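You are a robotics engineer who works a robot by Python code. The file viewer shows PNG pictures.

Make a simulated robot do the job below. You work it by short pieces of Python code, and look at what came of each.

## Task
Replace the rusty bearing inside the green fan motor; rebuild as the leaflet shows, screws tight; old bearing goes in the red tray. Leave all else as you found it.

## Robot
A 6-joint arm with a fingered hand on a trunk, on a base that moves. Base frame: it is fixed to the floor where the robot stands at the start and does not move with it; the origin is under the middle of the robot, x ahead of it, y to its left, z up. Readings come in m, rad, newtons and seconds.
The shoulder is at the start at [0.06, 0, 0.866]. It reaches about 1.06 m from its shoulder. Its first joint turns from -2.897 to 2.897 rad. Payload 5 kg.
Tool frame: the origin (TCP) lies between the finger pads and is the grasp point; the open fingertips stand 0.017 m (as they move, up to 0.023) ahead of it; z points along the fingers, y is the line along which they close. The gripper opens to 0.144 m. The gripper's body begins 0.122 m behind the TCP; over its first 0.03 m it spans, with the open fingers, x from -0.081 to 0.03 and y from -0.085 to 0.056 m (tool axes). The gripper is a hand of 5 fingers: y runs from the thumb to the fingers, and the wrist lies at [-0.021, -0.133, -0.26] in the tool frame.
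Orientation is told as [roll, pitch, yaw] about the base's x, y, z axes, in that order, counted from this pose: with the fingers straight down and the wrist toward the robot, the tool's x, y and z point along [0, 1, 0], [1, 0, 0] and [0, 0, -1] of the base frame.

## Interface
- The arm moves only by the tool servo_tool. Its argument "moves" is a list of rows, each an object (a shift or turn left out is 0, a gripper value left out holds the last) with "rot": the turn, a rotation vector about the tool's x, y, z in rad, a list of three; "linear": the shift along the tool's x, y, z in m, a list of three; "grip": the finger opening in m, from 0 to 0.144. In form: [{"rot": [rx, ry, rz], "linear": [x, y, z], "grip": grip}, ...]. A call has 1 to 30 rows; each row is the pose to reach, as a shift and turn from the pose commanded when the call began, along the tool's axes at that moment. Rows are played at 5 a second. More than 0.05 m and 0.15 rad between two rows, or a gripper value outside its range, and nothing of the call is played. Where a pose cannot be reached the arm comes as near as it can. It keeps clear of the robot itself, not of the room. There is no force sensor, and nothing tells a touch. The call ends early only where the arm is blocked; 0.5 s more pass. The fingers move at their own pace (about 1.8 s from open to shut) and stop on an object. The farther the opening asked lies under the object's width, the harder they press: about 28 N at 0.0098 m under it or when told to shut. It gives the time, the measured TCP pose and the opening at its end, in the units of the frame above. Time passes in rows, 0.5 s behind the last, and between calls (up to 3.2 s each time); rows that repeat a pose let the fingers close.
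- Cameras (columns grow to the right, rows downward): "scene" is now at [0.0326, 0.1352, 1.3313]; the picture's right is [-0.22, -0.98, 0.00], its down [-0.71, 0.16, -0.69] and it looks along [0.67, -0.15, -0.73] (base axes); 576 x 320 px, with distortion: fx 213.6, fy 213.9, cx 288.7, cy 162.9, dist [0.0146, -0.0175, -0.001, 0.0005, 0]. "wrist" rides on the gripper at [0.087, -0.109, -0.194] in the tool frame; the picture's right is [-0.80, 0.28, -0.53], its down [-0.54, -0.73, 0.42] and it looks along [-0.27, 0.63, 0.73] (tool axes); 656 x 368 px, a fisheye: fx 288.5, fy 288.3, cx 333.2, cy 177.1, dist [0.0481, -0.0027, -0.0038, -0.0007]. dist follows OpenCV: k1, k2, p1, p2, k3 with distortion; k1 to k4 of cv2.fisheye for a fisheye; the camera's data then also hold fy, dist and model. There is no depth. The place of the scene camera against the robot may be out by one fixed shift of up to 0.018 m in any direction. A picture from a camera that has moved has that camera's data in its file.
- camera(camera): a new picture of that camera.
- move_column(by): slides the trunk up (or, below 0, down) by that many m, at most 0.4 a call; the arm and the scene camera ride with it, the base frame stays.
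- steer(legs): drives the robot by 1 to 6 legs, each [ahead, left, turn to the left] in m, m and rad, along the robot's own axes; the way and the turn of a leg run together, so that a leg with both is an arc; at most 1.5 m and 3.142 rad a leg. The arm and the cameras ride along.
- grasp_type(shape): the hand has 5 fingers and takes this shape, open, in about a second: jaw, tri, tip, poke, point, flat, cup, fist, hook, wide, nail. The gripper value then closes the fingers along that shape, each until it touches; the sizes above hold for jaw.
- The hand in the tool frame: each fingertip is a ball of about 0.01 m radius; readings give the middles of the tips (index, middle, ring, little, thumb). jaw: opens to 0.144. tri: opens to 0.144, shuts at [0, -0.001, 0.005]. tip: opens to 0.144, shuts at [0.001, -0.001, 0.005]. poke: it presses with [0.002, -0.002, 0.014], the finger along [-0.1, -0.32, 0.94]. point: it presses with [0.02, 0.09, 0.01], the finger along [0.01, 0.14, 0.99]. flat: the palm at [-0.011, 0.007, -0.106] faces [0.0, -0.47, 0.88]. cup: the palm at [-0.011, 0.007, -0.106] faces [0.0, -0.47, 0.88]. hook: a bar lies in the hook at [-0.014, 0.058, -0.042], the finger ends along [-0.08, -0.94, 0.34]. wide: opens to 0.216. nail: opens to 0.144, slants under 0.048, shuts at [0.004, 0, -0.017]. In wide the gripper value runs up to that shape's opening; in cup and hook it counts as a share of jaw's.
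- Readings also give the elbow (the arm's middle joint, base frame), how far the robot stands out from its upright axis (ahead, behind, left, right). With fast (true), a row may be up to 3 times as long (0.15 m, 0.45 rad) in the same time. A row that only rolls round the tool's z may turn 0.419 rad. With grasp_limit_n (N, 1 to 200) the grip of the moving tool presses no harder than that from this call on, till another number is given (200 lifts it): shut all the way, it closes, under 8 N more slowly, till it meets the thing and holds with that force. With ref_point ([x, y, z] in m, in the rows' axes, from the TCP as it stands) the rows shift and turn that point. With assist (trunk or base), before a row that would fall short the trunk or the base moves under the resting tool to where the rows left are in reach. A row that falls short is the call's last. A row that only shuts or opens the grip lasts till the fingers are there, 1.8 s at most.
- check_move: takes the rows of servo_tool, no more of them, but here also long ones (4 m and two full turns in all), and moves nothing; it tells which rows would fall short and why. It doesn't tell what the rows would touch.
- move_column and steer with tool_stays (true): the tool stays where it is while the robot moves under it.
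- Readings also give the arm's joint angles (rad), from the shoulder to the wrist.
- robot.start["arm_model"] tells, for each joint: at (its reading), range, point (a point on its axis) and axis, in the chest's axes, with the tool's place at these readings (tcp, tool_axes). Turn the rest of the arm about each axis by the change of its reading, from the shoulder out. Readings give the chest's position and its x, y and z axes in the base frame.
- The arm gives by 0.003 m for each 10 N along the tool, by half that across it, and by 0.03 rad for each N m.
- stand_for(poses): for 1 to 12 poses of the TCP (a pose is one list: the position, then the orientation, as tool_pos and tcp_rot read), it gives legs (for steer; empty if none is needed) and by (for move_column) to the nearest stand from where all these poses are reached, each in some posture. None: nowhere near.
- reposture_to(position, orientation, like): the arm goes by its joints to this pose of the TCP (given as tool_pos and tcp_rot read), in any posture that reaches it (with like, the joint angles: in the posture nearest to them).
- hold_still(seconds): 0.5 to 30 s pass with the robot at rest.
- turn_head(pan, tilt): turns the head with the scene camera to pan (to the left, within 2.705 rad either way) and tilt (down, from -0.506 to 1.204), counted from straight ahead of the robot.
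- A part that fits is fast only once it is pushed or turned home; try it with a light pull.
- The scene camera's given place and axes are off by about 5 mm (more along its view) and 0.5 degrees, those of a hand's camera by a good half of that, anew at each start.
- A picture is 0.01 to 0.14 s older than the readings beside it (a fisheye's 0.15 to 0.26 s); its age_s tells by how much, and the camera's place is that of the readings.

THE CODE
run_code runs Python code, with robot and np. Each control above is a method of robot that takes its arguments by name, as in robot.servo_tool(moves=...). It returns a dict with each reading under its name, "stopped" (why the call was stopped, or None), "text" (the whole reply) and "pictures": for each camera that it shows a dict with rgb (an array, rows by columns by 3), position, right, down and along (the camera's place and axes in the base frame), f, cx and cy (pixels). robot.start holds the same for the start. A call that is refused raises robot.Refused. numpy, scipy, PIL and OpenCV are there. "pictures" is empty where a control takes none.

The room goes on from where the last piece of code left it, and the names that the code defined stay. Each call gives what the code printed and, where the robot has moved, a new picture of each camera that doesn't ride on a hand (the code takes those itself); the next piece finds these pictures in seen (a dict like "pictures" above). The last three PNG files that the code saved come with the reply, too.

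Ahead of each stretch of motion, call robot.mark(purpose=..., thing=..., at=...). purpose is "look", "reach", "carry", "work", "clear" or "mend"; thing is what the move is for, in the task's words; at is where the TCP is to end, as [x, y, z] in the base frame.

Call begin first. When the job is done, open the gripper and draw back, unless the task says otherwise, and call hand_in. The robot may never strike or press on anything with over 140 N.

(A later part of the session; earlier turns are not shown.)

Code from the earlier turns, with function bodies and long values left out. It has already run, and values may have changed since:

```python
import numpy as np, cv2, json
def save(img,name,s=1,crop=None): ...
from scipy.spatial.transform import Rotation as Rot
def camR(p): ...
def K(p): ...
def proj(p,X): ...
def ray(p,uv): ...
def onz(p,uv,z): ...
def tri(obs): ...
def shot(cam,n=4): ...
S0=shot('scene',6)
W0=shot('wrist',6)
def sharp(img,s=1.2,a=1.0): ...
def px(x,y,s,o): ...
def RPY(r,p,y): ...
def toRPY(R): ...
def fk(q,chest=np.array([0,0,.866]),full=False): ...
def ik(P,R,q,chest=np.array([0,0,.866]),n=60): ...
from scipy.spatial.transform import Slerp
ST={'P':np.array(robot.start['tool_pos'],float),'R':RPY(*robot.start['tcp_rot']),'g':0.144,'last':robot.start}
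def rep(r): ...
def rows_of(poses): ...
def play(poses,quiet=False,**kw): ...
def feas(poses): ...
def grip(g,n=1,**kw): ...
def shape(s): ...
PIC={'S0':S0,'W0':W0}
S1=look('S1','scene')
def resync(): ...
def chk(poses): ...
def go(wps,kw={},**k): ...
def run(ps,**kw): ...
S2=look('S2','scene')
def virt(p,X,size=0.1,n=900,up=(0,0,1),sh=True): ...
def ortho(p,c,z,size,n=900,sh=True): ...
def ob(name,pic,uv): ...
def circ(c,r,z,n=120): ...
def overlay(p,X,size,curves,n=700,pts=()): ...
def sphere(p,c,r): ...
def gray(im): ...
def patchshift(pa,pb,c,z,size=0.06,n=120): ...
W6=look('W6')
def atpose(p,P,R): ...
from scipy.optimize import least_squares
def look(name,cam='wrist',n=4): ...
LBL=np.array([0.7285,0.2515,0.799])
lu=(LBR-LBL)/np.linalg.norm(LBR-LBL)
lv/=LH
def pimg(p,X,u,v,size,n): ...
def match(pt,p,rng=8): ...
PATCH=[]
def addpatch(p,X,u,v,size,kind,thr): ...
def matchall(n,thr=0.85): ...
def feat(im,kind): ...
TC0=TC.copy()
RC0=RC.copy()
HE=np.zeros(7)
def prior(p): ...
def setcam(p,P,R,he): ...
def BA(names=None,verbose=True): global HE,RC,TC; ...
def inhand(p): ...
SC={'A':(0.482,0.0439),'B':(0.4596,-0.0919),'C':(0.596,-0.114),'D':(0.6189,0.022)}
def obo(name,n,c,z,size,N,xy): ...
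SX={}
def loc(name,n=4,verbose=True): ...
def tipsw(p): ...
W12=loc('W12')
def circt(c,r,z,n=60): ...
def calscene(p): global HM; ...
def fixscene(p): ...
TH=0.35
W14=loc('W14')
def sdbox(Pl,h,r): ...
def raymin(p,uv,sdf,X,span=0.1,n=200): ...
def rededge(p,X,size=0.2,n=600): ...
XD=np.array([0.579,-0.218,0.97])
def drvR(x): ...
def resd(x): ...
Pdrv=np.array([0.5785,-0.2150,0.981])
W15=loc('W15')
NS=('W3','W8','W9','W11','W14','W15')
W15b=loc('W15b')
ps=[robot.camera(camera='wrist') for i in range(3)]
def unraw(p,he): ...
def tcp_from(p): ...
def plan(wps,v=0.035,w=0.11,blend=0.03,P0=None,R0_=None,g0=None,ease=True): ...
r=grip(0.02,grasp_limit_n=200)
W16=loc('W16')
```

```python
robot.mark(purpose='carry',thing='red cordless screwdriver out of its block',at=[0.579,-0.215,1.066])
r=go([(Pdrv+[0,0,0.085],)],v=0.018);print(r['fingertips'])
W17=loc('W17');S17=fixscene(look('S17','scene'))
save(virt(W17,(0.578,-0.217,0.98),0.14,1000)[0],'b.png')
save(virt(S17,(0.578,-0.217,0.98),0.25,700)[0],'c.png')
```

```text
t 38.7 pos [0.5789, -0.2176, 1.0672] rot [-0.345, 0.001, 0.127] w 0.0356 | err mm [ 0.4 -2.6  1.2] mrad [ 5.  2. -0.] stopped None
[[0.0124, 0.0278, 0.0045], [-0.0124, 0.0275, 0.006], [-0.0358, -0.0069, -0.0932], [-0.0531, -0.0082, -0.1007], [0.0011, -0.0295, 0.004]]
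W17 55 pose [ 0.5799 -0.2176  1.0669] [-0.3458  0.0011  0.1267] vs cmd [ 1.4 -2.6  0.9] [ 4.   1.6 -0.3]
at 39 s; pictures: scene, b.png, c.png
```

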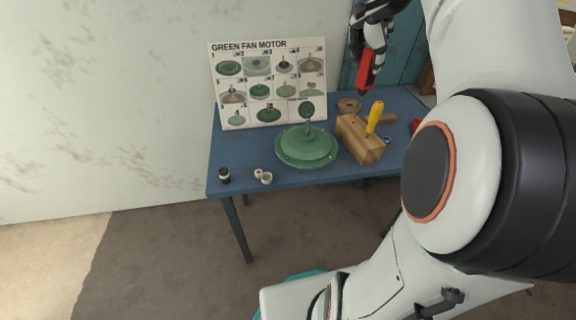

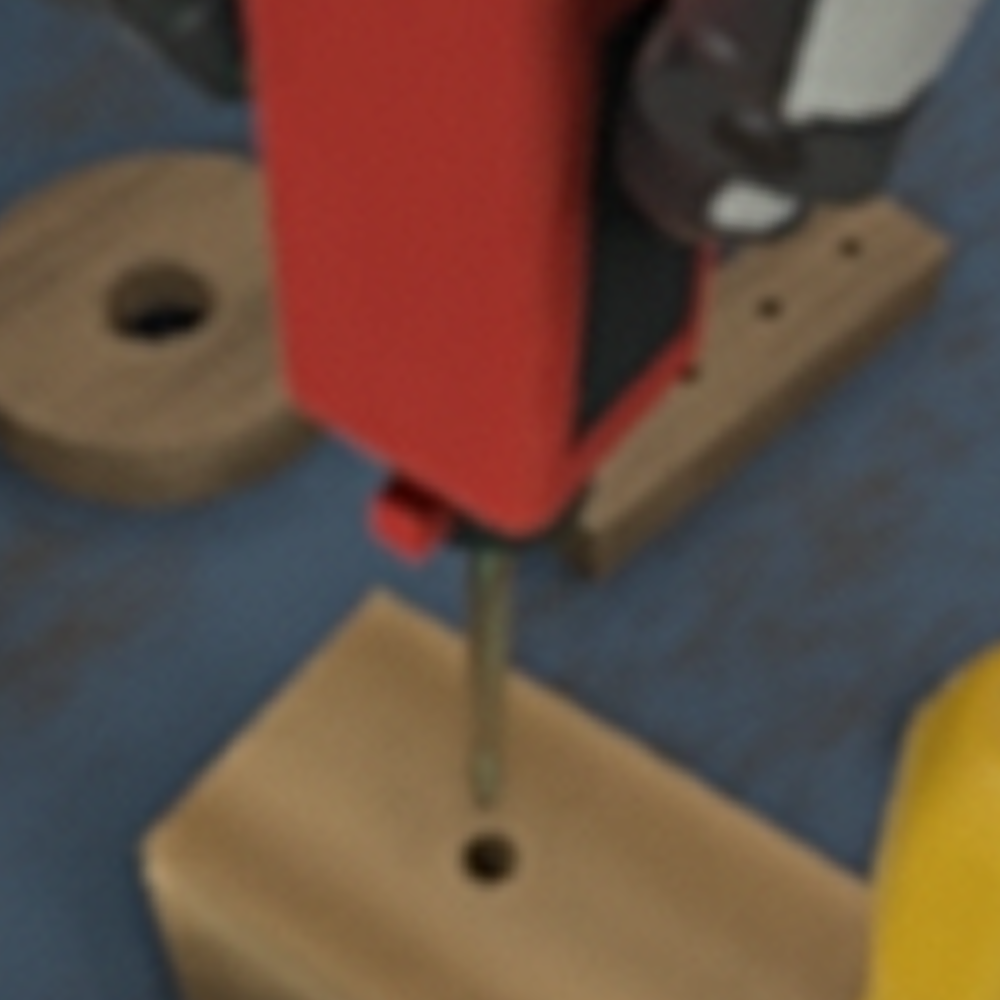

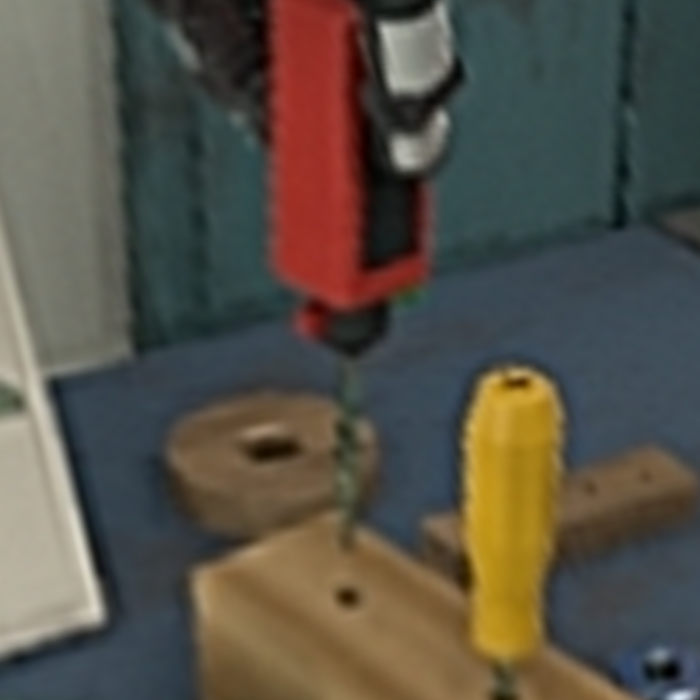

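```python
S17=fixscene(look('S17','scene',n=12))
bw=virt(W17,(0.578,-0.217,0.98),0.14,1000)[1];bs=virt(S17,(0.578,-0.217,0.98),0.25,700)[1]
DS=calscene(S0);[fixscene(p) for p in (S1,S2,S17)]
print('tip',*tri([(W17,bw(485,812)),(S17,bs(347,550))]))
print('hole',*tri([(W17,bw(489,858)),(S17,bs(347,597))]))
print('nub',*tri([(W17,bw(403,525)),(S17,bs(307,322))]))
print('rack',*tri([(W17,bw(850,247)),(S17,bs(646,476))]),*tri([(W17,bw(769,308)),(S17,bs(589,488))]))
save(np.hstack([virt(S17,(0.578,-0.217,1.0),0.08,600,sh=False)[0],virt(S2,(0.578,-0.217,0.915),0.08,600,sh=False)[0]]),'a.png')
save(np.hstack([virt(W17,(0.578,-0.217,1.0),0.07,600)[0],virt(W0,(0.578,-0.217,0.915),0.07,600)[0]]),'b.png')
```

```text
[-10.5   6.4  -6.   -2.6   5.4  -1.8] 7 0.17919516274596958
[-9.7  6.7 -5.1 -4.6  7.6  0.9] 76 0.08483771088435788
[-9.6  6.8 -5.1 -4.8  7.7  0.8] 75 0.08375600876854605
tip [ 0.5773 -0.2141  0.896 ] [array([0.4, 0.8]), array([-0.3,  0. ])]
hole [ 0.5794 -0.2163  0.8729] [array([0.1, 0.3]), array([-0.1,  0. ])]
nub [ 0.5749 -0.1965  0.9977] [array([0.4, 0.7]), array([-0.3,  0. ])]
rack [ 0.6491 -0.4264  0.8218] [array([0.5, 0.4]), array([-0.3,  0.1])] [ 0.6484 -0.3915  0.8273] [array([0.4, 0.5]), array([-0.3,  0.1])]
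at 39 s; pictures: a.png, b.png
```

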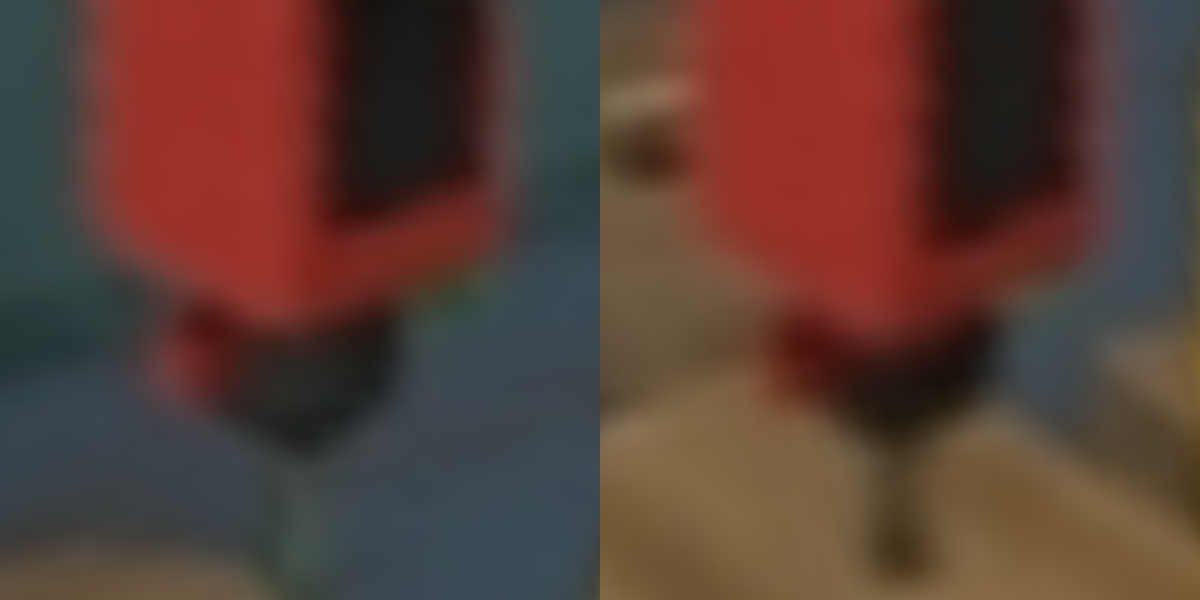

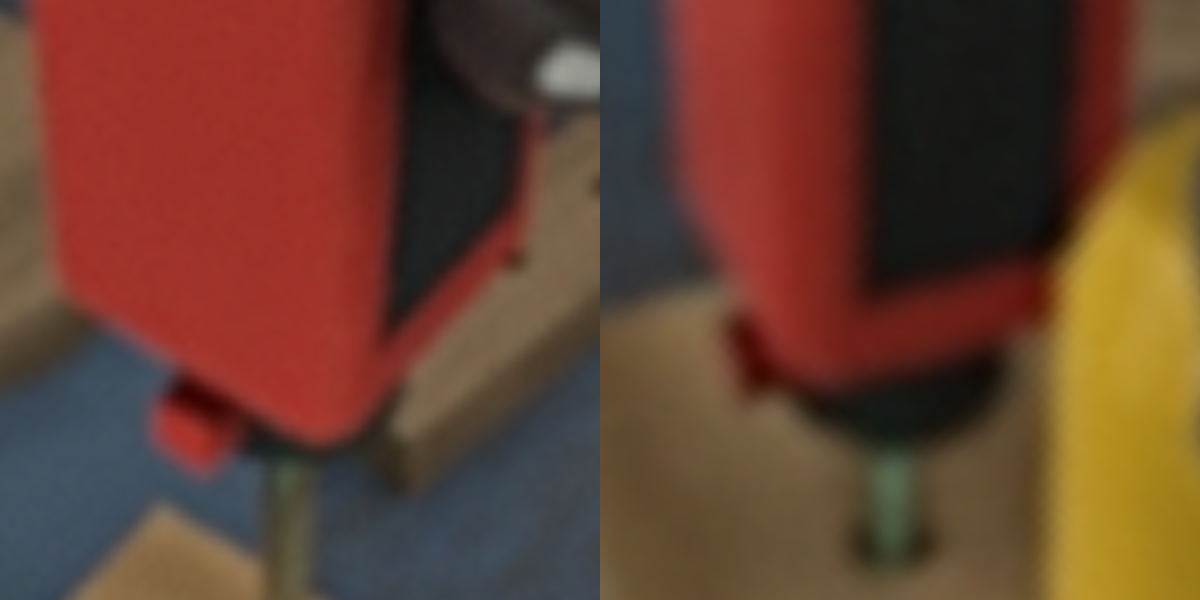

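```python
W15b=W15;matchall('W15')
def reloc(p,name,sp=(.004,.004,.006)):
    P0,Rr=prior(p);X=np.array([pt['X'] for pt in PATCH if name in pt['obs']]);uv=np.array([pt['obs'][name] for pt in PATCH if name in pt['obs']])
    def res(d):
        setcam(p,P0+d[:3],Rot.from_rotvec(d[3:]).as_matrix()@Rr,HE);return np.r_[d/[*sp,.004,.004,.004],((proj(p,X)-uv)/0.15).ravel()]
    s=least_squares(res,np.zeros(6),x_scale=1e-3,loss='soft_l1',f_scale=2);res(s.x);p['pose']=(P0+s.x[:3],Rot.from_rotvec(s.x[3:]).as_matrix()@Rr)
BA(verbose=False);reloc(W15,'W15')
def rededge2(p,X,size=0.2,n=800,lo=None):
    """sub-pixel outline of the red body"""
    im,back,fwd=virt(p,X,size,n,sh=False);f=im.astype(float)
    red=cv2.GaussianBlur(f[...,0]-1.6*f[...,1]+0.3*f[...,2],(0,0),1.5)
    m=(red>28).astype(np.uint8);cs,_=cv2.findContours(m,cv2.RETR_EXTERNAL,cv2.CHAIN_APPROX_NONE);c=max(cs,key=len)[:,0,:].astype(float)
    from scipy.ndimage import map_coordinates as mc
    out=[]
    for i in range(0,len(c),7):
        t=c[(i+6)%len(c)]-c[i-6];nn=np.array([t[1],-t[0]])/max(np.linalg.norm(t),1e-6);s=np.arange(-14,14.1,.5)
        q=c[i]+s[:,None]*nn;v=mc(red,[q[:,1],q[:,0]],order=1);a,b=v[:4].mean(),v[-4:].mean()
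        if abs(a-b)<30: continue
        u=np.sum((v-b)/(a-b))*.5-14.25;out.append(back(*(c[i]+u*nn)))
    return np.array(out)
ED={n:rededge2(PIC[n],XD) for n in ('W0','W14','W15','W1')}
s=least_squares(resd,[0.579,-0.2185,1.027,0.0,0.015,0.127,0.02,0.02,0.105,0.004],x_scale=[1e-3]*3+[1e-2]*3+[1e-3]*4,loss='cauchy',bounds=([-9]*9+[0],[9]*10));DRV=s.x;print(DRV,np.median(np.abs(s.fun)))
Rd=drvR(DRV);print('axis at hole',DRV[:3]-Rd[:,2]*(DRV[2]-0.873))
save(np.hstack([ortho(PIC[n],(0.579,-0.2165),0.873,0.024,200)[0] for n in ('W0','W1','W14','W15','W16','W17')]),'a.png')
def infit(p,x0,pw=0.003):
    q=inhand(p);Xc=np.array([0.01,0,0.02]);uv=rededge2(q,Xc)
    def res(x):
        Rr=Rot.from_rotvec(x[3:]).as_matrix()@x0[1];h=np.array([DRV[6],DRV[7],DRV[8]/2]);c=x0[0]+x[:3]-Rr[:,2]*h[2]
        return np.r_[raymin(q,uv,lambda P:sdbox((P-c)@Rr,h,DRV[9]),Xc)/0.0002,x[:3]/pw,x[3:]/0.03]
    s=least_squares(res,np.zeros(6),x_scale=[1e-3]*3+[1e-2]*3,loss='cauchy');print(np.round(s.x*1000,1),np.median(np.abs(s.fun)))
    return x0[0]+s.x[:3],Rot.from_rotvec(s.x[3:]).as_matrix()@x0[1]
Pp,Rp=W16['pose'];x0=(Rp.T@(DRV[:3]-Pp),Rp.T@Rd)
def tipfrom(p,uv,top,ax):
    q=inhand(p);d=ray(q,uv)[0];t=np.linalg.lstsq(np.c_[ax,-d],q['position']-top,rcond=None)[0];return top+ax*t[0],q['position']+d*t[1],t[0]
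tipuv=bw(485,812)
print('as stood',tipfrom(W17,tipuv,x0[0],-x0[1][:,2]),-x0[1][:,2])
for p in (W16,W17):
    top,Rr=infit(p,x0);print(top,-Rr[:,2],tipfrom(W17,tipuv,top,-Rr[:,2]))
```

```text
HE mm/mrad [ 0.97  1.08  0.32 -4.14 -0.62  1.19 -0.78] +- [1.06 1.21 1.51 1.05 1.08 1.69 1.08] table 0.8016 +- 0.0017 median res 0.21743306322813777
[ 0.5792 -0.2176  1.0265  0.0053  0.0124  0.1359  0.0192  0.0196  0.1039
  0.    ] 0.8647298570827127
axis at hole [ 0.5784 -0.2157  0.873 ]
as stood (array([ 0.0616, -0.0019,  0.1622]), array([ 0.0625, -0.0006,  0.1619]), np.float64(0.21817148174942624)) [ 0.3509 -0.0052  0.9364]
[ 0.5 -0.4  0.8  8.3 -4.9 26.5] 4.117906200808118
[-0.0144 -0.0012 -0.0413] [ 0.3464 -0.0037  0.9381] (array([ 0.0612, -0.002 ,  0.1635]), array([ 0.0624, -0.0002,  0.1631]), np.float64(0.21834353951491525))
[ 0.7 -1.4  0.7 16.1  2.2 41.7] 4.399185691659917
[-0.0143 -0.0022 -0.0414] [ 0.3532 -0.0056  0.9355] (array([ 0.0615, -0.0034,  0.1592]), array([ 0.0627, -0.0016,  0.1587]), np.float64(0.2144238852164619))
at 39 s; pictures: a.png
```

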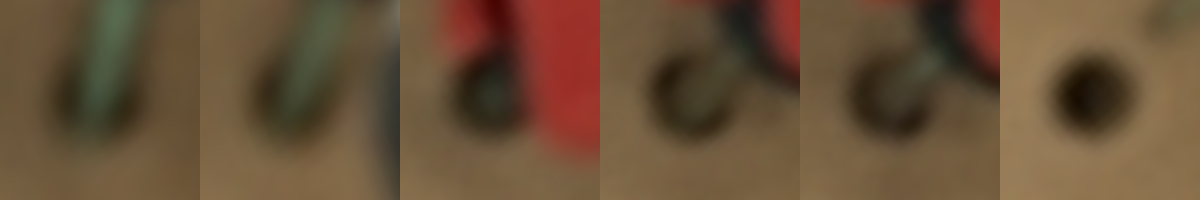

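```python
def blob(p,X,size=0.02,n=100,rad=0.0062):
    """centre of the grey (not green) screw head on the plane z=X[2]"""
    X=np.array(X,float)
    for it in range(3):
        im,bk=ortho(p,X,X[2],size,n,False);f=im.astype(float)+1
        g=(f[...,0]+f[...,2])/2/f[...,1];yy,xx=np.mgrid[:n,:n];rr=np.hypot(xx-(n-1)/2,yy-(n-1)/2)*size/n
        bg=np.median(g[(rr>rad)&(rr<rad+.002)]);w=np.clip((g-bg-0.04)/0.12,0,1)*(rr<rad)
        X=bk((w*xx).sum()/w.sum(),(w*yy).sum()/w.sum())
    return X
VS={'A':('W2','W3','W4','W5','W8','W9','W10','W11','W0','W1'),'B':('W2','W3','W4','W5','W8','W9','W10','W11','W14','W15','W16','W17','W0'),'C':('W8','W14','W15','W16','W17'),'D':('W2','W3','W4','W5','W8','W9','W10','W11','W14','W15','W16','W17')}
SX['C']=np.array([0.5966,-0.1137,0.8445])
for k,ns in VS.items():
    ob_=[(PIC[n],proj(PIC[n],blob(PIC[n],[*SX[k][:2],0.8445]))[0]) for n in ns]
    X,e=tri(ob_);print(k,X,np.abs(e).max());SX[k]=X
    print('   at z=.8445',np.mean([onz(p,uv,0.8445)[0] for p,uv in ob_],0))
M=np.array([SX[k] for k in 'ABCD']);print(M.mean(0),np.linalg.norm(M[:,:2]-M.mean(0)[:2],axis=1),np.degrees(np.arctan2(*(M[:,:2]-M.mean(0)[:2]).T[::-1])))
def mark(im,xy): 
    im=np.ascontiguousarray(im);cv2.drawMarker(im,(int(xy[0]),int(xy[1])),(255,0,255),cv2.MARKER_CROSS,10,1);return im
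save(np.vstack([np.hstack([mark(ortho(PIC[n],SX[k],SX[k][2],0.024,200)[0],(100,100)) for n in ('W8','W9','W11','W14','W16','W17')]) for k in 'ABCD']),'a.png')
```

```text
A [0.4836 0.0444 0.8448] 0.4
   at z=.8445 [0.4836 0.0445 0.8445]
B [ 0.4615 -0.091   0.8451] 0.3
   at z=.8445 [ 0.4616 -0.0912  0.8445]
C [ 0.5949 -0.113   0.8508] 0.7
   at z=.8445 [ 0.5976 -0.1141  0.8445]
D [0.6193 0.0227 0.8447] 0.5
   at z=.8445 [0.6194 0.0227 0.8445]
[ 0.5398 -0.0342  0.8463] [0.0967 0.0967 0.0961 0.0977] [ 125.5614 -144.0467  -55.0448   35.6078]
at 39 s; pictures: a.png
```

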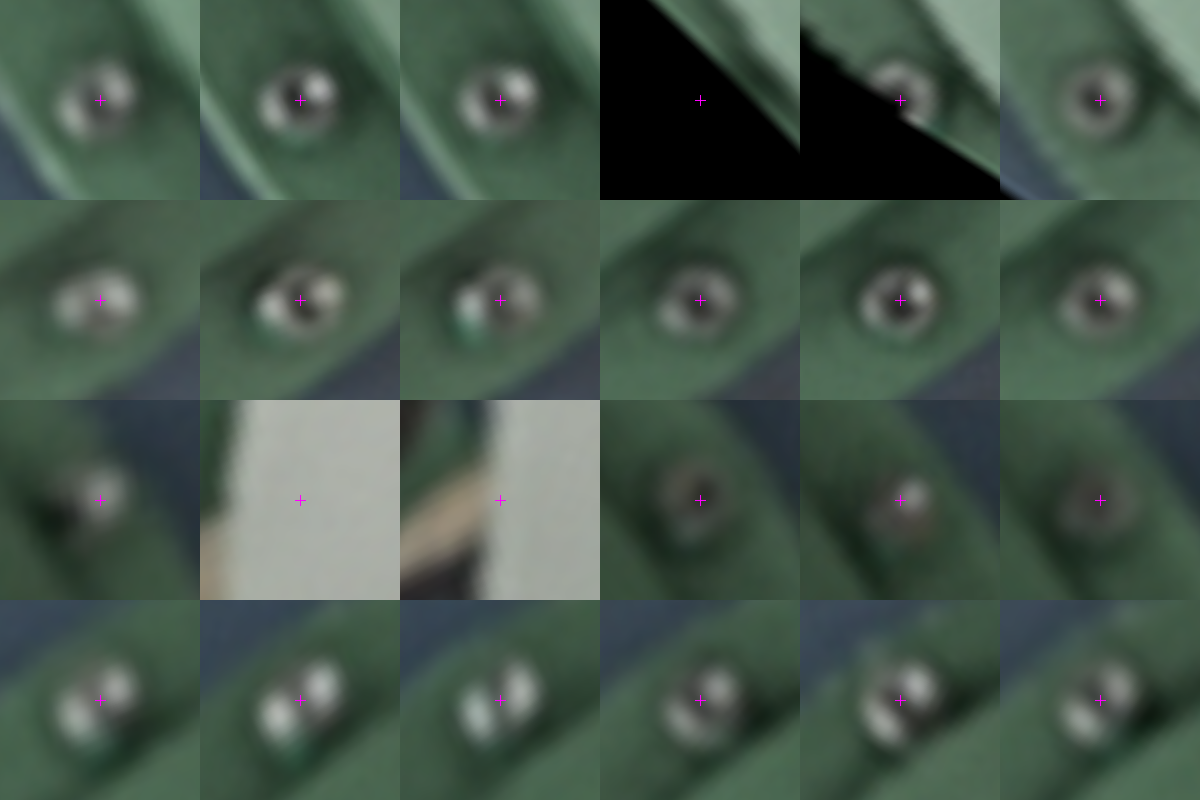

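```python
C=np.array([0.5404,-0.0342])
SX={'A':np.array([0.4836,0.0445,0.8448]),'B':np.array([0.4615,-0.0911,0.8448]),'C':np.array([0.5972,-0.1130,0.8448]),'D':np.array([0.6193,0.0227,0.8448])}
TIP=np.array([0.0625,-0.0006,0.1615]);AXT=np.array([0.351,-0.001,0.936]);AXT/=np.linalg.norm(AXT)
def Rdrv(yaw):
    R=RPY(-TH,0,0);a=R@AXT;ax=np.cross(a,[0,0,-1.]);return Rot.from_euler('z',yaw).as_matrix()@Rot.from_rotvec(ax).as_matrix()@R
def tw(X,yaw,v=None):
    R=Rdrv(yaw);return (np.array(X,float)-R@TIP,R,None)+(() if v is None else (v,))
def tipnow(p): return p['pose'][0]+p['pose'][1]@TIP
def tipcmd(): return ST['P']+ST['R']@TIP
YS=-0.3
up=lambda h:np.array([0,0,h])
robot.mark(purpose='carry',thing='red screwdriver to the far left cover screw',at=list(map(float,tw(SX['D']+up(.008),YS)[0])))
r=go([tw((0.6,-0.15,0.91),0.0),tw(SX['D']+up(.045),YS),tw(SX['D']+up(.008),YS,0.018)],blend=0.025)
W18=loc('W18');print('tip',tipnow(W18),'off',(tipnow(W18)-SX['D'])*1000)
def tipview(p,X,size=0.05,n=600): return overlay(p,X,size,[],n,[tipnow(p),X])
save(sharp(W18['rgb']),'a.png',2.2)
save(tipview(W18,SX['D'],0.06,800),'b.png')
```

```text
t 41.7 pos [0.6204, 0.0211, 1.0268] rot [-0.357, -0.002, -0.294] w 0.0355 | err mm [1.2 0.3 0.8] mrad [ 1. -1.  6.] stopped None
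W18 44 pose [0.62   0.0203 1.0265] [-0.3603 -0.0055 -0.2949] vs cmd [ 0.8 -0.5  0.5] [-2.8 -3.9  5.1]
tip [0.6208 0.0217 0.8533] off [ 1.4625 -0.9836  8.5047]
at 42 s; pictures: scene, a.png, b.png
```

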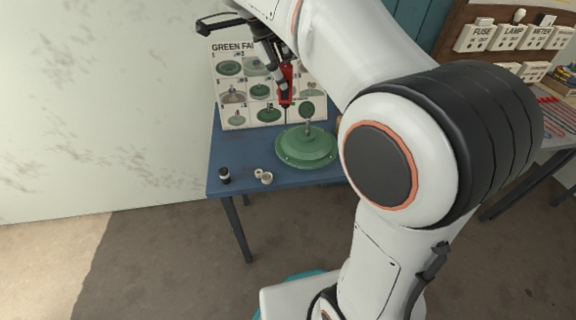

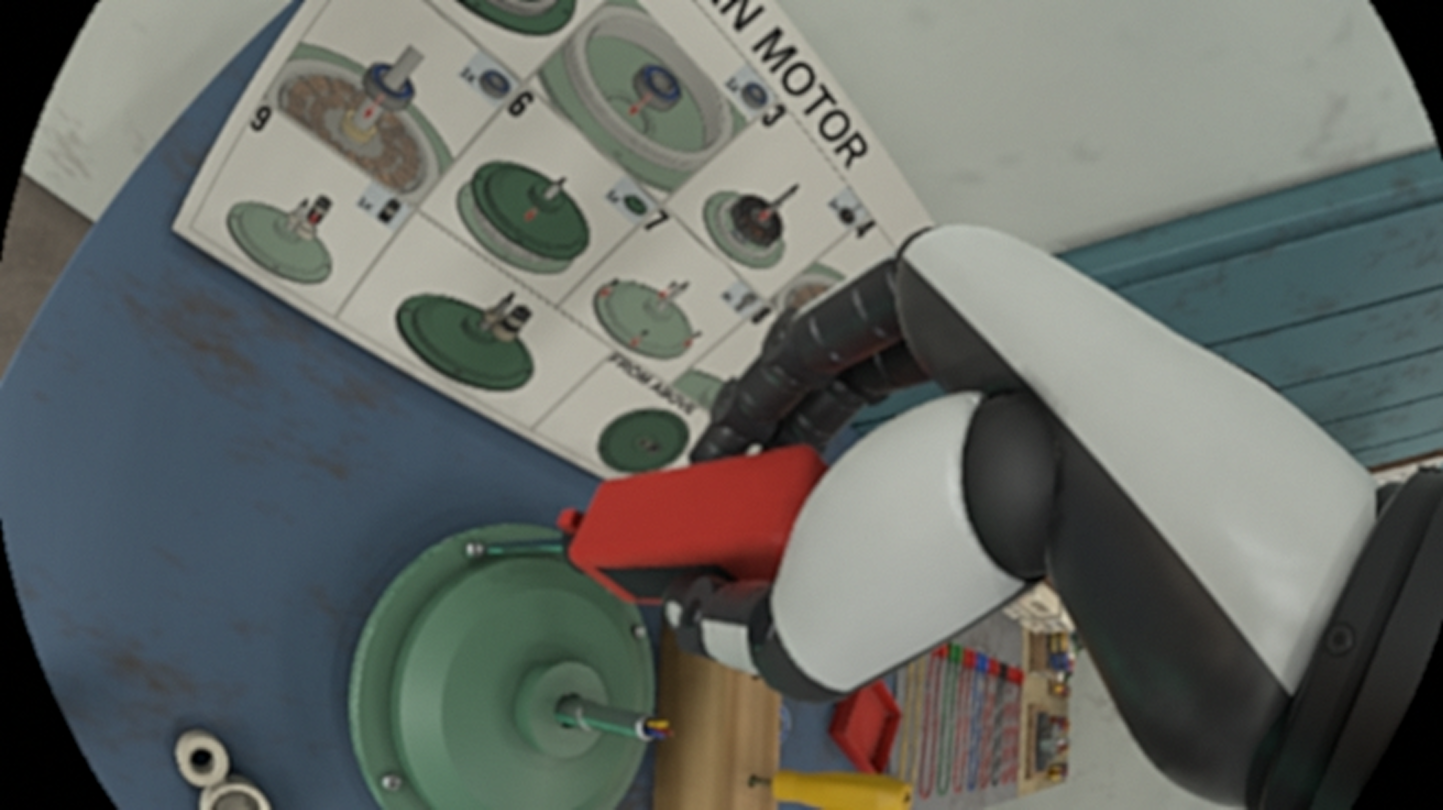

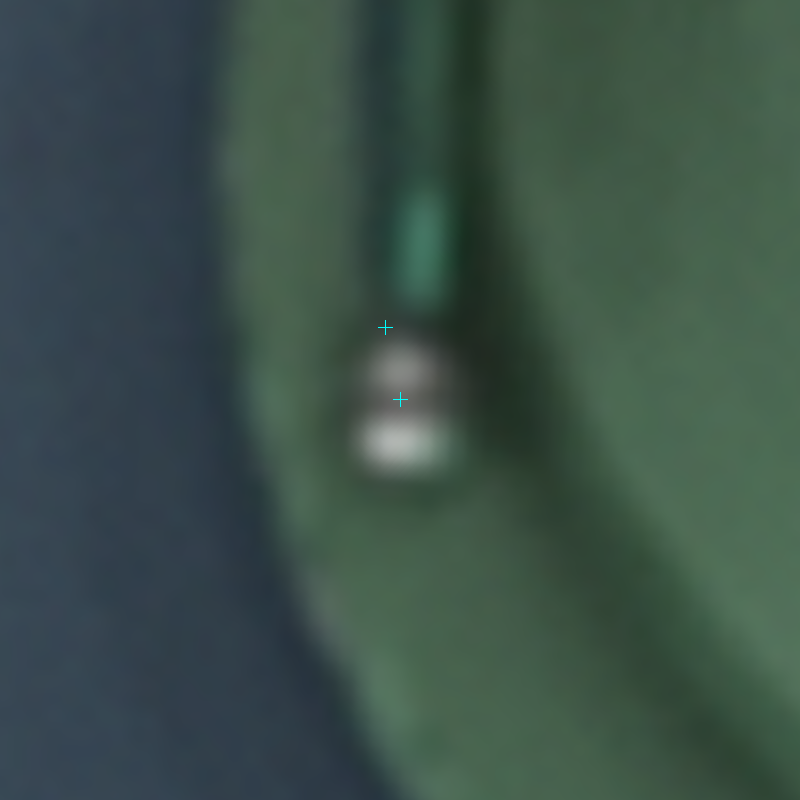

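```python
S18=fixscene(look('S18','scene',n=10))
def axisline(p): return np.array([p['pose'][0]+p['pose'][1]@(TIP-AXT*t) for t in np.linspace(0,0.1,21)])
save(np.hstack([overlay(S18,SX['D']+up(.04),0.16,cu,700,[SX['D']]) for cu in ([],[axisline(W18)])]),'a.png')
def ihview(p,c=None,size=0.13,n=500,cu=None):
    q=inhand(p);c=TIP-AXT*0.055 if c is None else c
    im,bk,fw=virt(q,c,size,n,up=-AXT);im=np.ascontiguousarray(im)
    for Y in fw(np.array([TIP-AXT*t for t in np.linspace(0,0.12,13)])): cv2.circle(im,(int(Y[0]*16),int(Y[1]*16)),14,(255,0,255),-1,cv2.LINE_AA,4)
    return im
save(np.hstack([ihview(p) for p in (W16,W17,W18)]),'b.png')
def redshift(pa,pb):
    """image shift of the lower end and the upper part of the red body"""
    out=[]
    for (x0,y0,x1,y1) in [(250,215,300,280),(320,196,372,225)]:
        f=[np.clip((p['rgb'][y0:y1,x0:x1].astype(np.float32)@np.array([1,-1.6,.3],np.float32)),15,45) for p in (pa,pb)]
        f=[cv2.GaussianBlur(a,(0,0),.7) for a in f]
        _,M=cv2.findTransformECC(f[0],f[1],np.eye(2,3,dtype=np.float32),cv2.MOTION_TRANSLATION);out.append(M[:,2])
    return np.round(np.array(out),2).tolist()
print(redshift(W16,W17),redshift(W17,W18))
```

```text
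[[-0.5899999737739563, 0.25], [-0.28999999165534973, 0.6700000166893005]] [[-0.3199999928474426, 0.5699999928474426], [-0.27000001072883606, 0.23999999463558197]]
at 42 s; pictures: a.png, b.png
```

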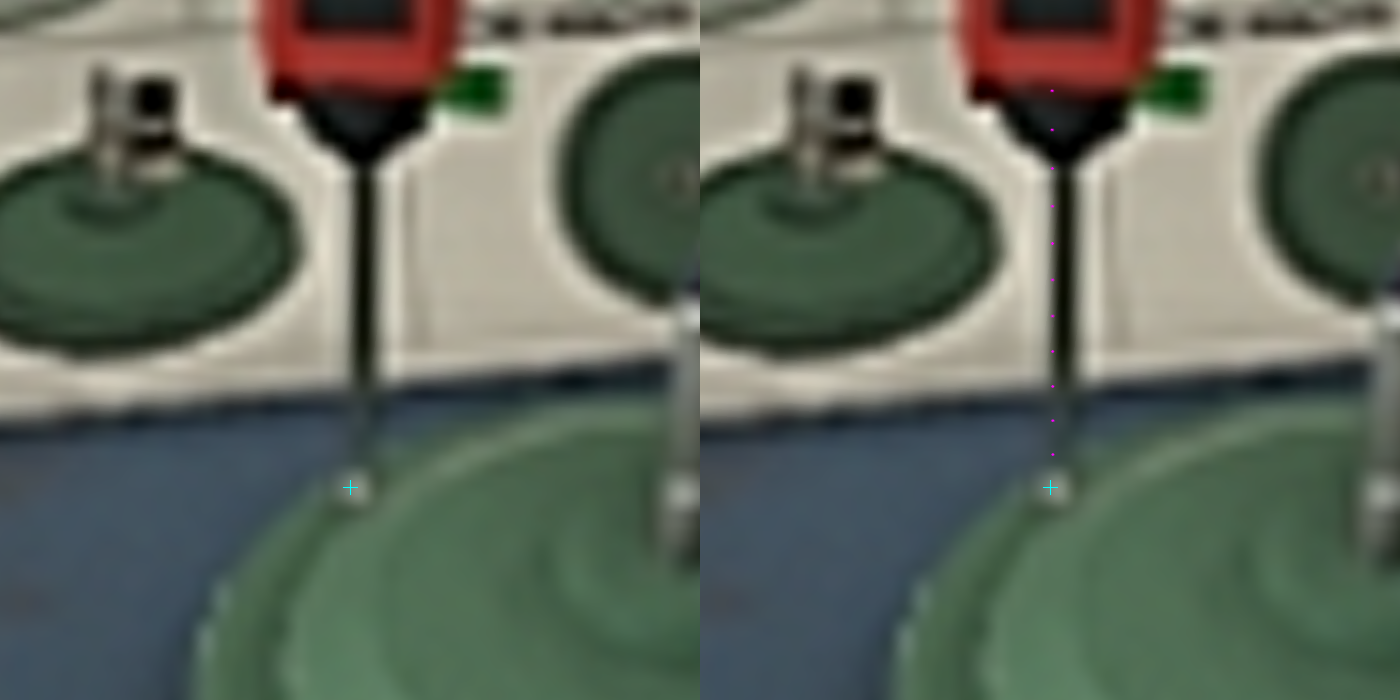

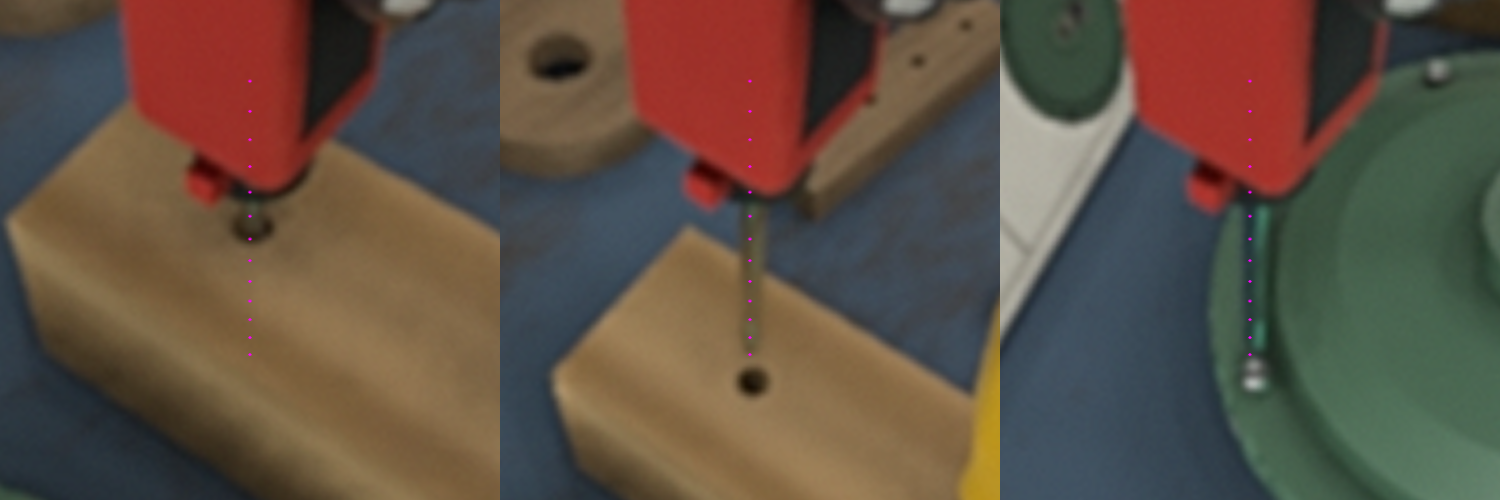

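```python
TIP=TIP+W18['pose'][1].T@np.array([-0.0009,-0.0019,-0.003]);print(TIP,tipnow(W18)-SX['D'])
def rel(d,v=0.004,**k): return go([(ST['P']+np.array(d),)],v=v,**k)
robot.mark(purpose='work',thing='far left cover screw: unscrew',at=list(map(float,ST['P']+[0,.003,-.008])))
P=ST['P']+[-0.0006,0.0029,-0.002]
r=run([(P,ST['R'],None),(P-up(.003),ST['R'],None),(P-up(.0055),ST['R'],None),(P-up(.006),ST['R'],None)])
W19=loc('W19');print('off',(tipnow(W19)-SX['D'])*1000,'cmd',(tipcmd()-SX['D'])*1000,redshift(W18,W19))
S19=fixscene(look('S19','scene',n=6))
save(np.hstack([tipview(W19,SX['D'],0.06,700),overlay(S19,SX['D']+up(.04),0.16,[],700,[SX['D']])]),'b.png')
```

```text
[ 0.0616 -0.0009  0.165 ] [ 0.0006 -0.0029  0.0055]
t 42.7 pos [0.6192, 0.0224, 1.0197] rot [-0.359, 0.0, -0.303] w 0.0356 | err mm [ 0.6 -1.3  1.7] mrad [ 0.  1. -3.] stopped None
W19 43 pose [0.6191 0.0229 1.0198] [-0.362  -0.0046 -0.3041] vs cmd [ 0.5 -0.8  1.8] [-4.2 -2.5 -4.1]
off [-0.5938 -0.5256 -1.1644] cmd [-1.5213  1.0132 -3.0018] [[0.009999999776482582, -0.009999999776482582], [0.029999999329447746, 0.009999999776482582]]
at 43 s; pictures: scene, b.png
```

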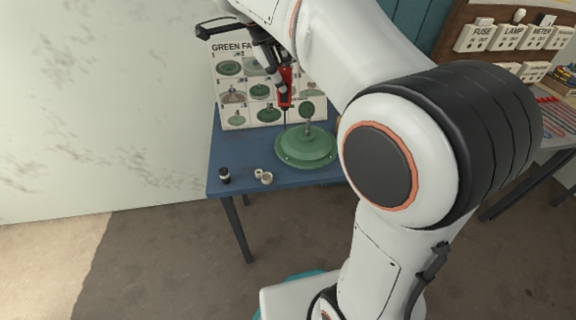

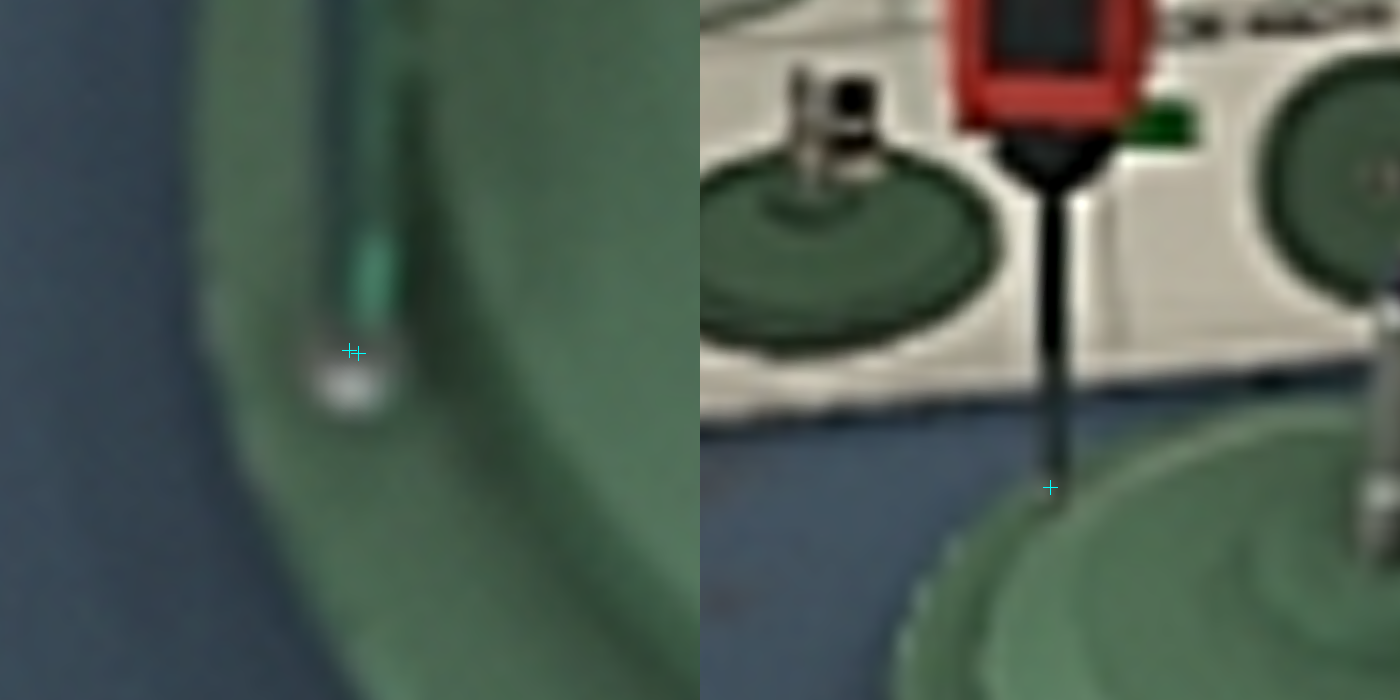

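```python
P=ST['P'].copy()
r=run([(P-up(.0015),ST['R'],None),(P-up(.003),ST['R'],None),(P-up(.003),ST['R'],None)])
W20=loc('W20');print('off',(tipnow(W20)-SX['D'])*1000,'cmd',(tipcmd()-SX['D'])*1000,redshift(W19,W20))
save(np.hstack([tipview(p,SX['D'],0.05,600) for p in (W19,W20)]),'b.png')
```

```text
t 43.4 pos [0.6196, 0.0223, 1.0173] rot [-0.359, -0.002, -0.303] w 0.0356 | err mm [ 1.  -1.4  2.3] mrad [-1. -1. -3.] stopped None
W20 41 pose [0.6187 0.0223 1.0181] [-0.361  -0.0054 -0.3033] vs cmd [ 0.2 -1.4  3.2] [-3.5 -3.5 -3.3]
off [-0.7443 -1.0417 -2.8205] cmd [-1.5213  1.0132 -6.0018] [[0.10000000149011612, -0.2199999988079071], [-0.10000000149011612, -0.10999999940395355]]
at 43 s; pictures: scene, b.png
```

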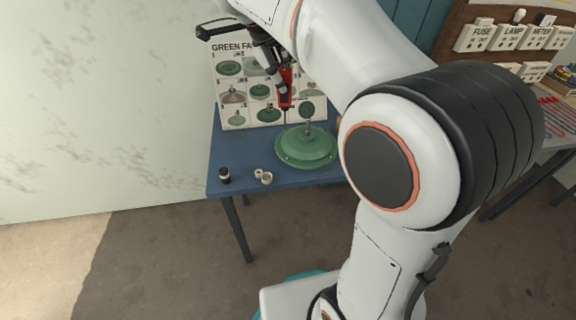

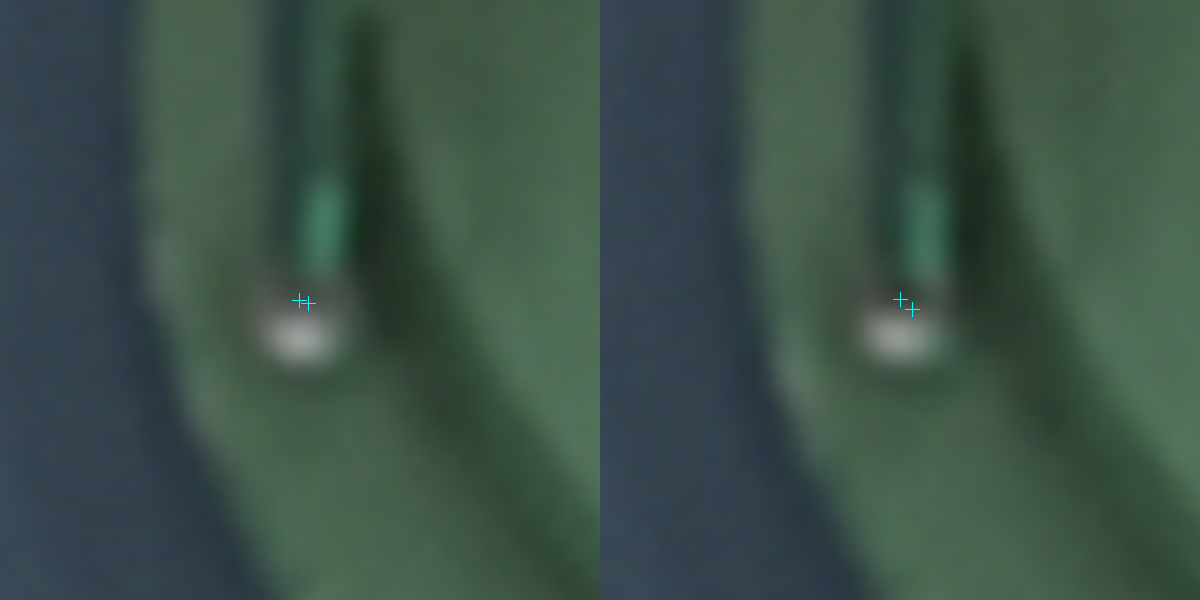

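```python
r=robot.hold_still(seconds=1.0);rep(r)
W21=loc('W21');print('off',(tipnow(W21)-SX['D'])*1000,'cmd',(tipcmd()-SX['D'])*1000,redshift(W20,W21))
save(np.hstack([tipview(p,SX['D'],0.05,600) for p in (W20,W21)]),'b.png')
```

```text
t 44.4 pos [0.6195, 0.0224, 1.0172] rot [-0.359, -0.002, -0.303] w 0.0356 | err mm [ 0.9 -1.3  2.2] mrad [-1. -1. -3.] stopped None
W21 41 pose [0.6186 0.0222 1.0179] [-0.3611 -0.0048 -0.3032] vs cmd [ 0.  -1.5  3. ] [-3.3 -3.  -3.2]
off [-0.9608 -1.0699 -3.0428] cmd [-1.5213  1.0132 -6.0018] [[0.10000000149011612, -0.10000000149011612], [-0.07000000029802322, 0.11999999731779099]]
at 44 s; pictures: scene, b.png
```

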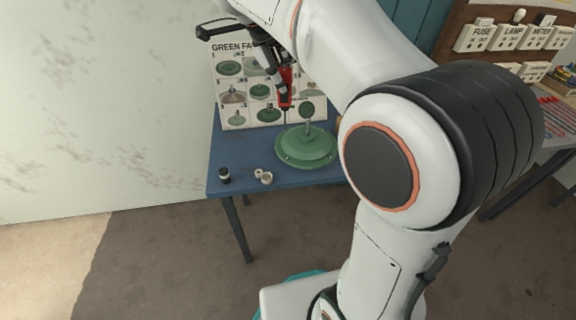

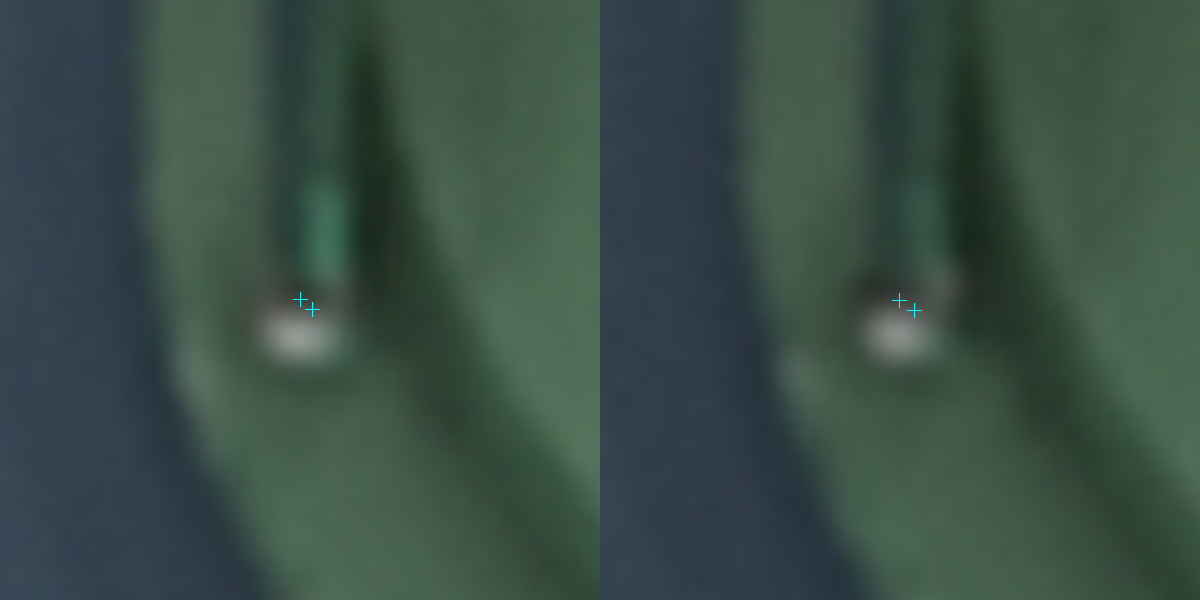

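```python
P=ST['P'].copy()
r=run([(P+[0.0004,0.0004,-.0015],ST['R'],None)]+[(P+[0.0006,0.0006,-.003],ST['R'],None)]*4)
W22=loc('W22',8);print('off',(tipnow(W22)-SX['D'])*1000,'cmd',(tipcmd()-SX['D'])*1000,redshift(W21,W22))
save(np.hstack([virt(p,SX['D']+up(.02),0.07,500)[0] for p in (W20,W21,W22)]),'b.png')
S22=fixscene(look('S22','scene',n=6))
save(np.hstack([virt(p,SX['D']+up(.04),0.16,600)[0] for p in (S19,S22)]),'c.png')
```

```text
t 45.5 pos [0.6192, 0.0242, 1.0171] rot [-0.358, -0.004, -0.3] w 0.0361 | err mm [ 0.  -0.1  5.1] mrad [-0. -3. -0.] stopped None
W22 40 pose [0.6195 0.0243 1.0173] [-0.363  -0.0079 -0.3024] vs cmd [ 0.3 -0.1  5.3] [-6.1 -5.4 -2.4]
off [ 0.3389  0.4686 -3.6739] cmd [-0.9213  1.6132 -9.0018] [[0.6499999761581421, 0.949999988079071], [0.25999999046325684, 0.07000000029802322]]
at 46 s; pictures: scene, b.png, c.png
```

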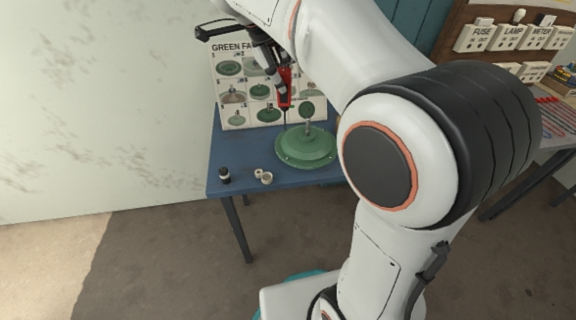

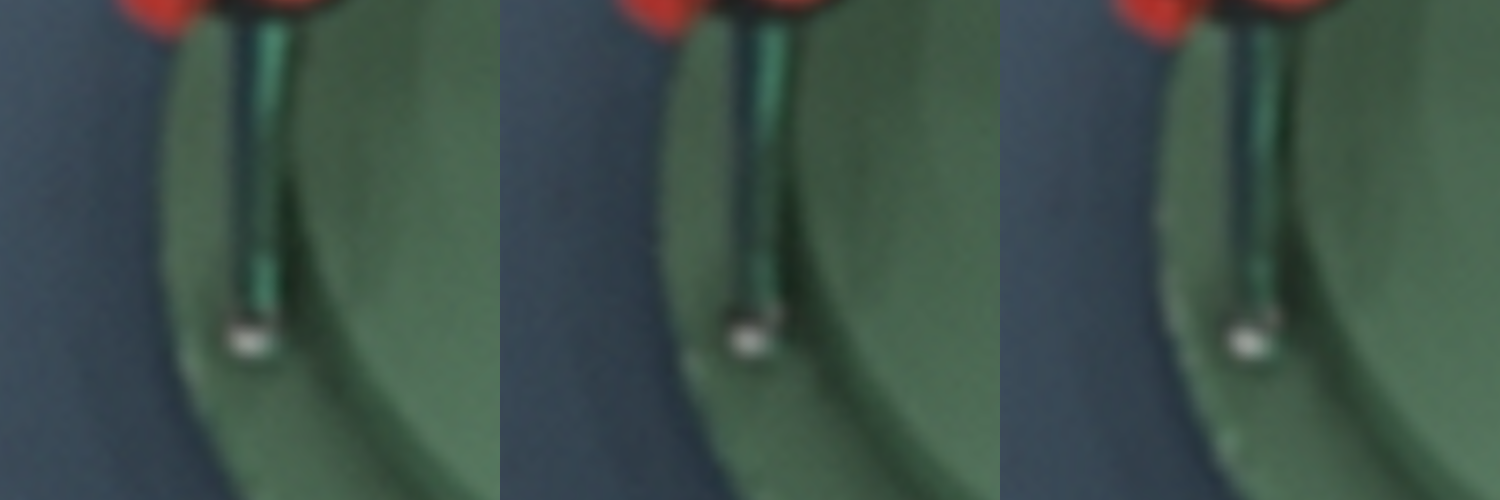

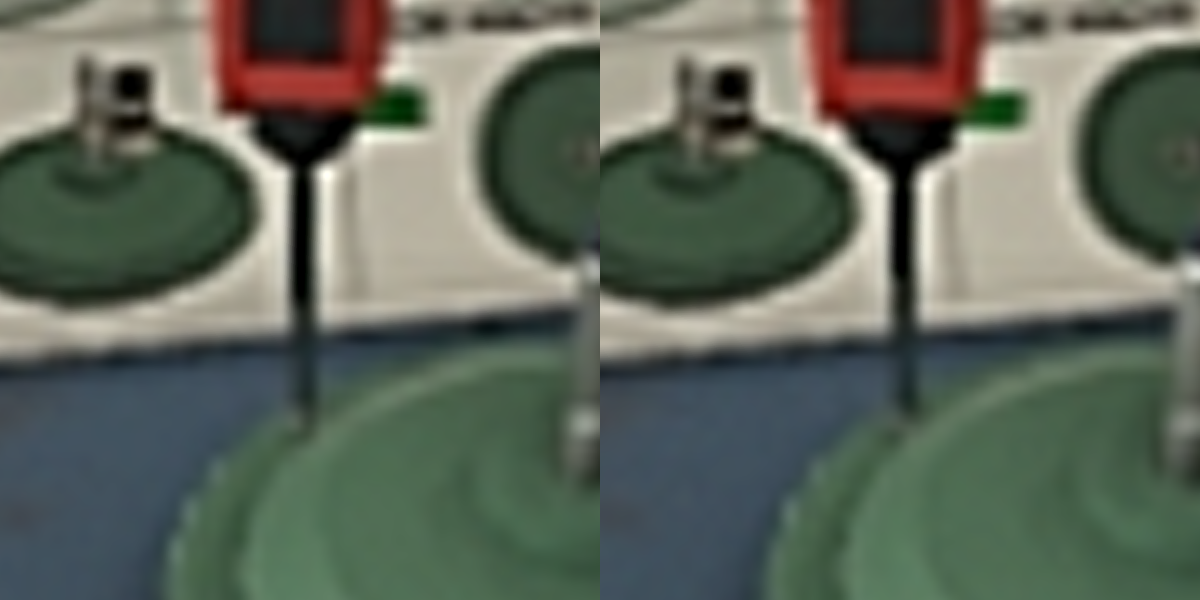

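```python
ims=[]
for n in ('W2','W6','W7','W12','W18'):
    im,bk=ortho(PIC[n],(0.57,0.285),0.8016,0.12,300);im=np.ascontiguousarray(im)
    cv2.line(im,(150,0),(150,299),(255,0,255),1);ims.append(im)
save(np.hstack(ims),'a.png')
def edgey(p,x,z,y0=0.27,y1=0.325):
    ys=np.linspace(y0,y1,111);out=[]
    for dx in np.linspace(-.006,.006,7):
        uv=proj(p,np.c_[np.full(111,x+dx),ys-0.073*dx,np.full(111,z)]).astype(np.float32);out.append(cv2.remap(p['rgb'].astype(np.float32),uv[None,:,0],uv[None,:,1],cv2.INTER_CUBIC)[0])
    v=np.mean(out,0);g=np.linalg.norm(np.gradient(v,axis=0),axis=1)
    from scipy.signal import find_peaks
    return [(round(ys[i],4),round(float(g[i]),1)) for i in find_peaks(g,height=1.5)[0]]
for x in (0.48,0.57,0.66):
    print(x,{n:edgey(PIC[n],x,0.8016) for n in ('W2','W6','W7','W12')})
print(W6['position'],W12['position'])
save(np.hstack([ihview(p) for p in (W18,W21,W22)]),'b.png')
```

```text
0.48 {'W2': [(np.float64(0.2985), 2.8)], 'W6': [(np.float64(0.2995), 6.9), (np.float64(0.308), 9.4)], 'W7': [(np.float64(0.2995), 7.3), (np.float64(0.308), 10.0)], 'W12': [(np.float64(0.299), 7.9), (np.float64(0.3015), 12.3)]}
0.57 {'W2': [(np.float64(0.296), 2.4)], 'W6': [(np.float64(0.2955), 6.1), (np.float64(0.3035), 4.1), (np.float64(0.3155), 1.5), (np.float64(0.3175), 1.7), (np.float64(0.3235), 20.2)], 'W7': [(np.float64(0.2955), 5.5), (np.float64(0.304), 4.1), (np.float64(0.3145), 1.6), (np.float64(0.323), 18.5)], 'W12': [(np.float64(0.2965), 16.7)]}
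0.66 {'W2': [(np.float64(0.291), 11.2)], 'W6': [(np.float64(0.2915), 4.3), (np.float64(0.3), 15.9), (np.float64(0.3165), 15.6)], 'W7': [(np.float64(0.291), 4.1), (np.float64(0.3), 16.8), (np.float64(0.3165), 15.5)], 'W12': [(np.float64(0.292), 15.9)]}
[0.4146 0.3651 1.0438] [0.431  0.272  1.0219]
at 46 s; pictures: a.png, b.png
```

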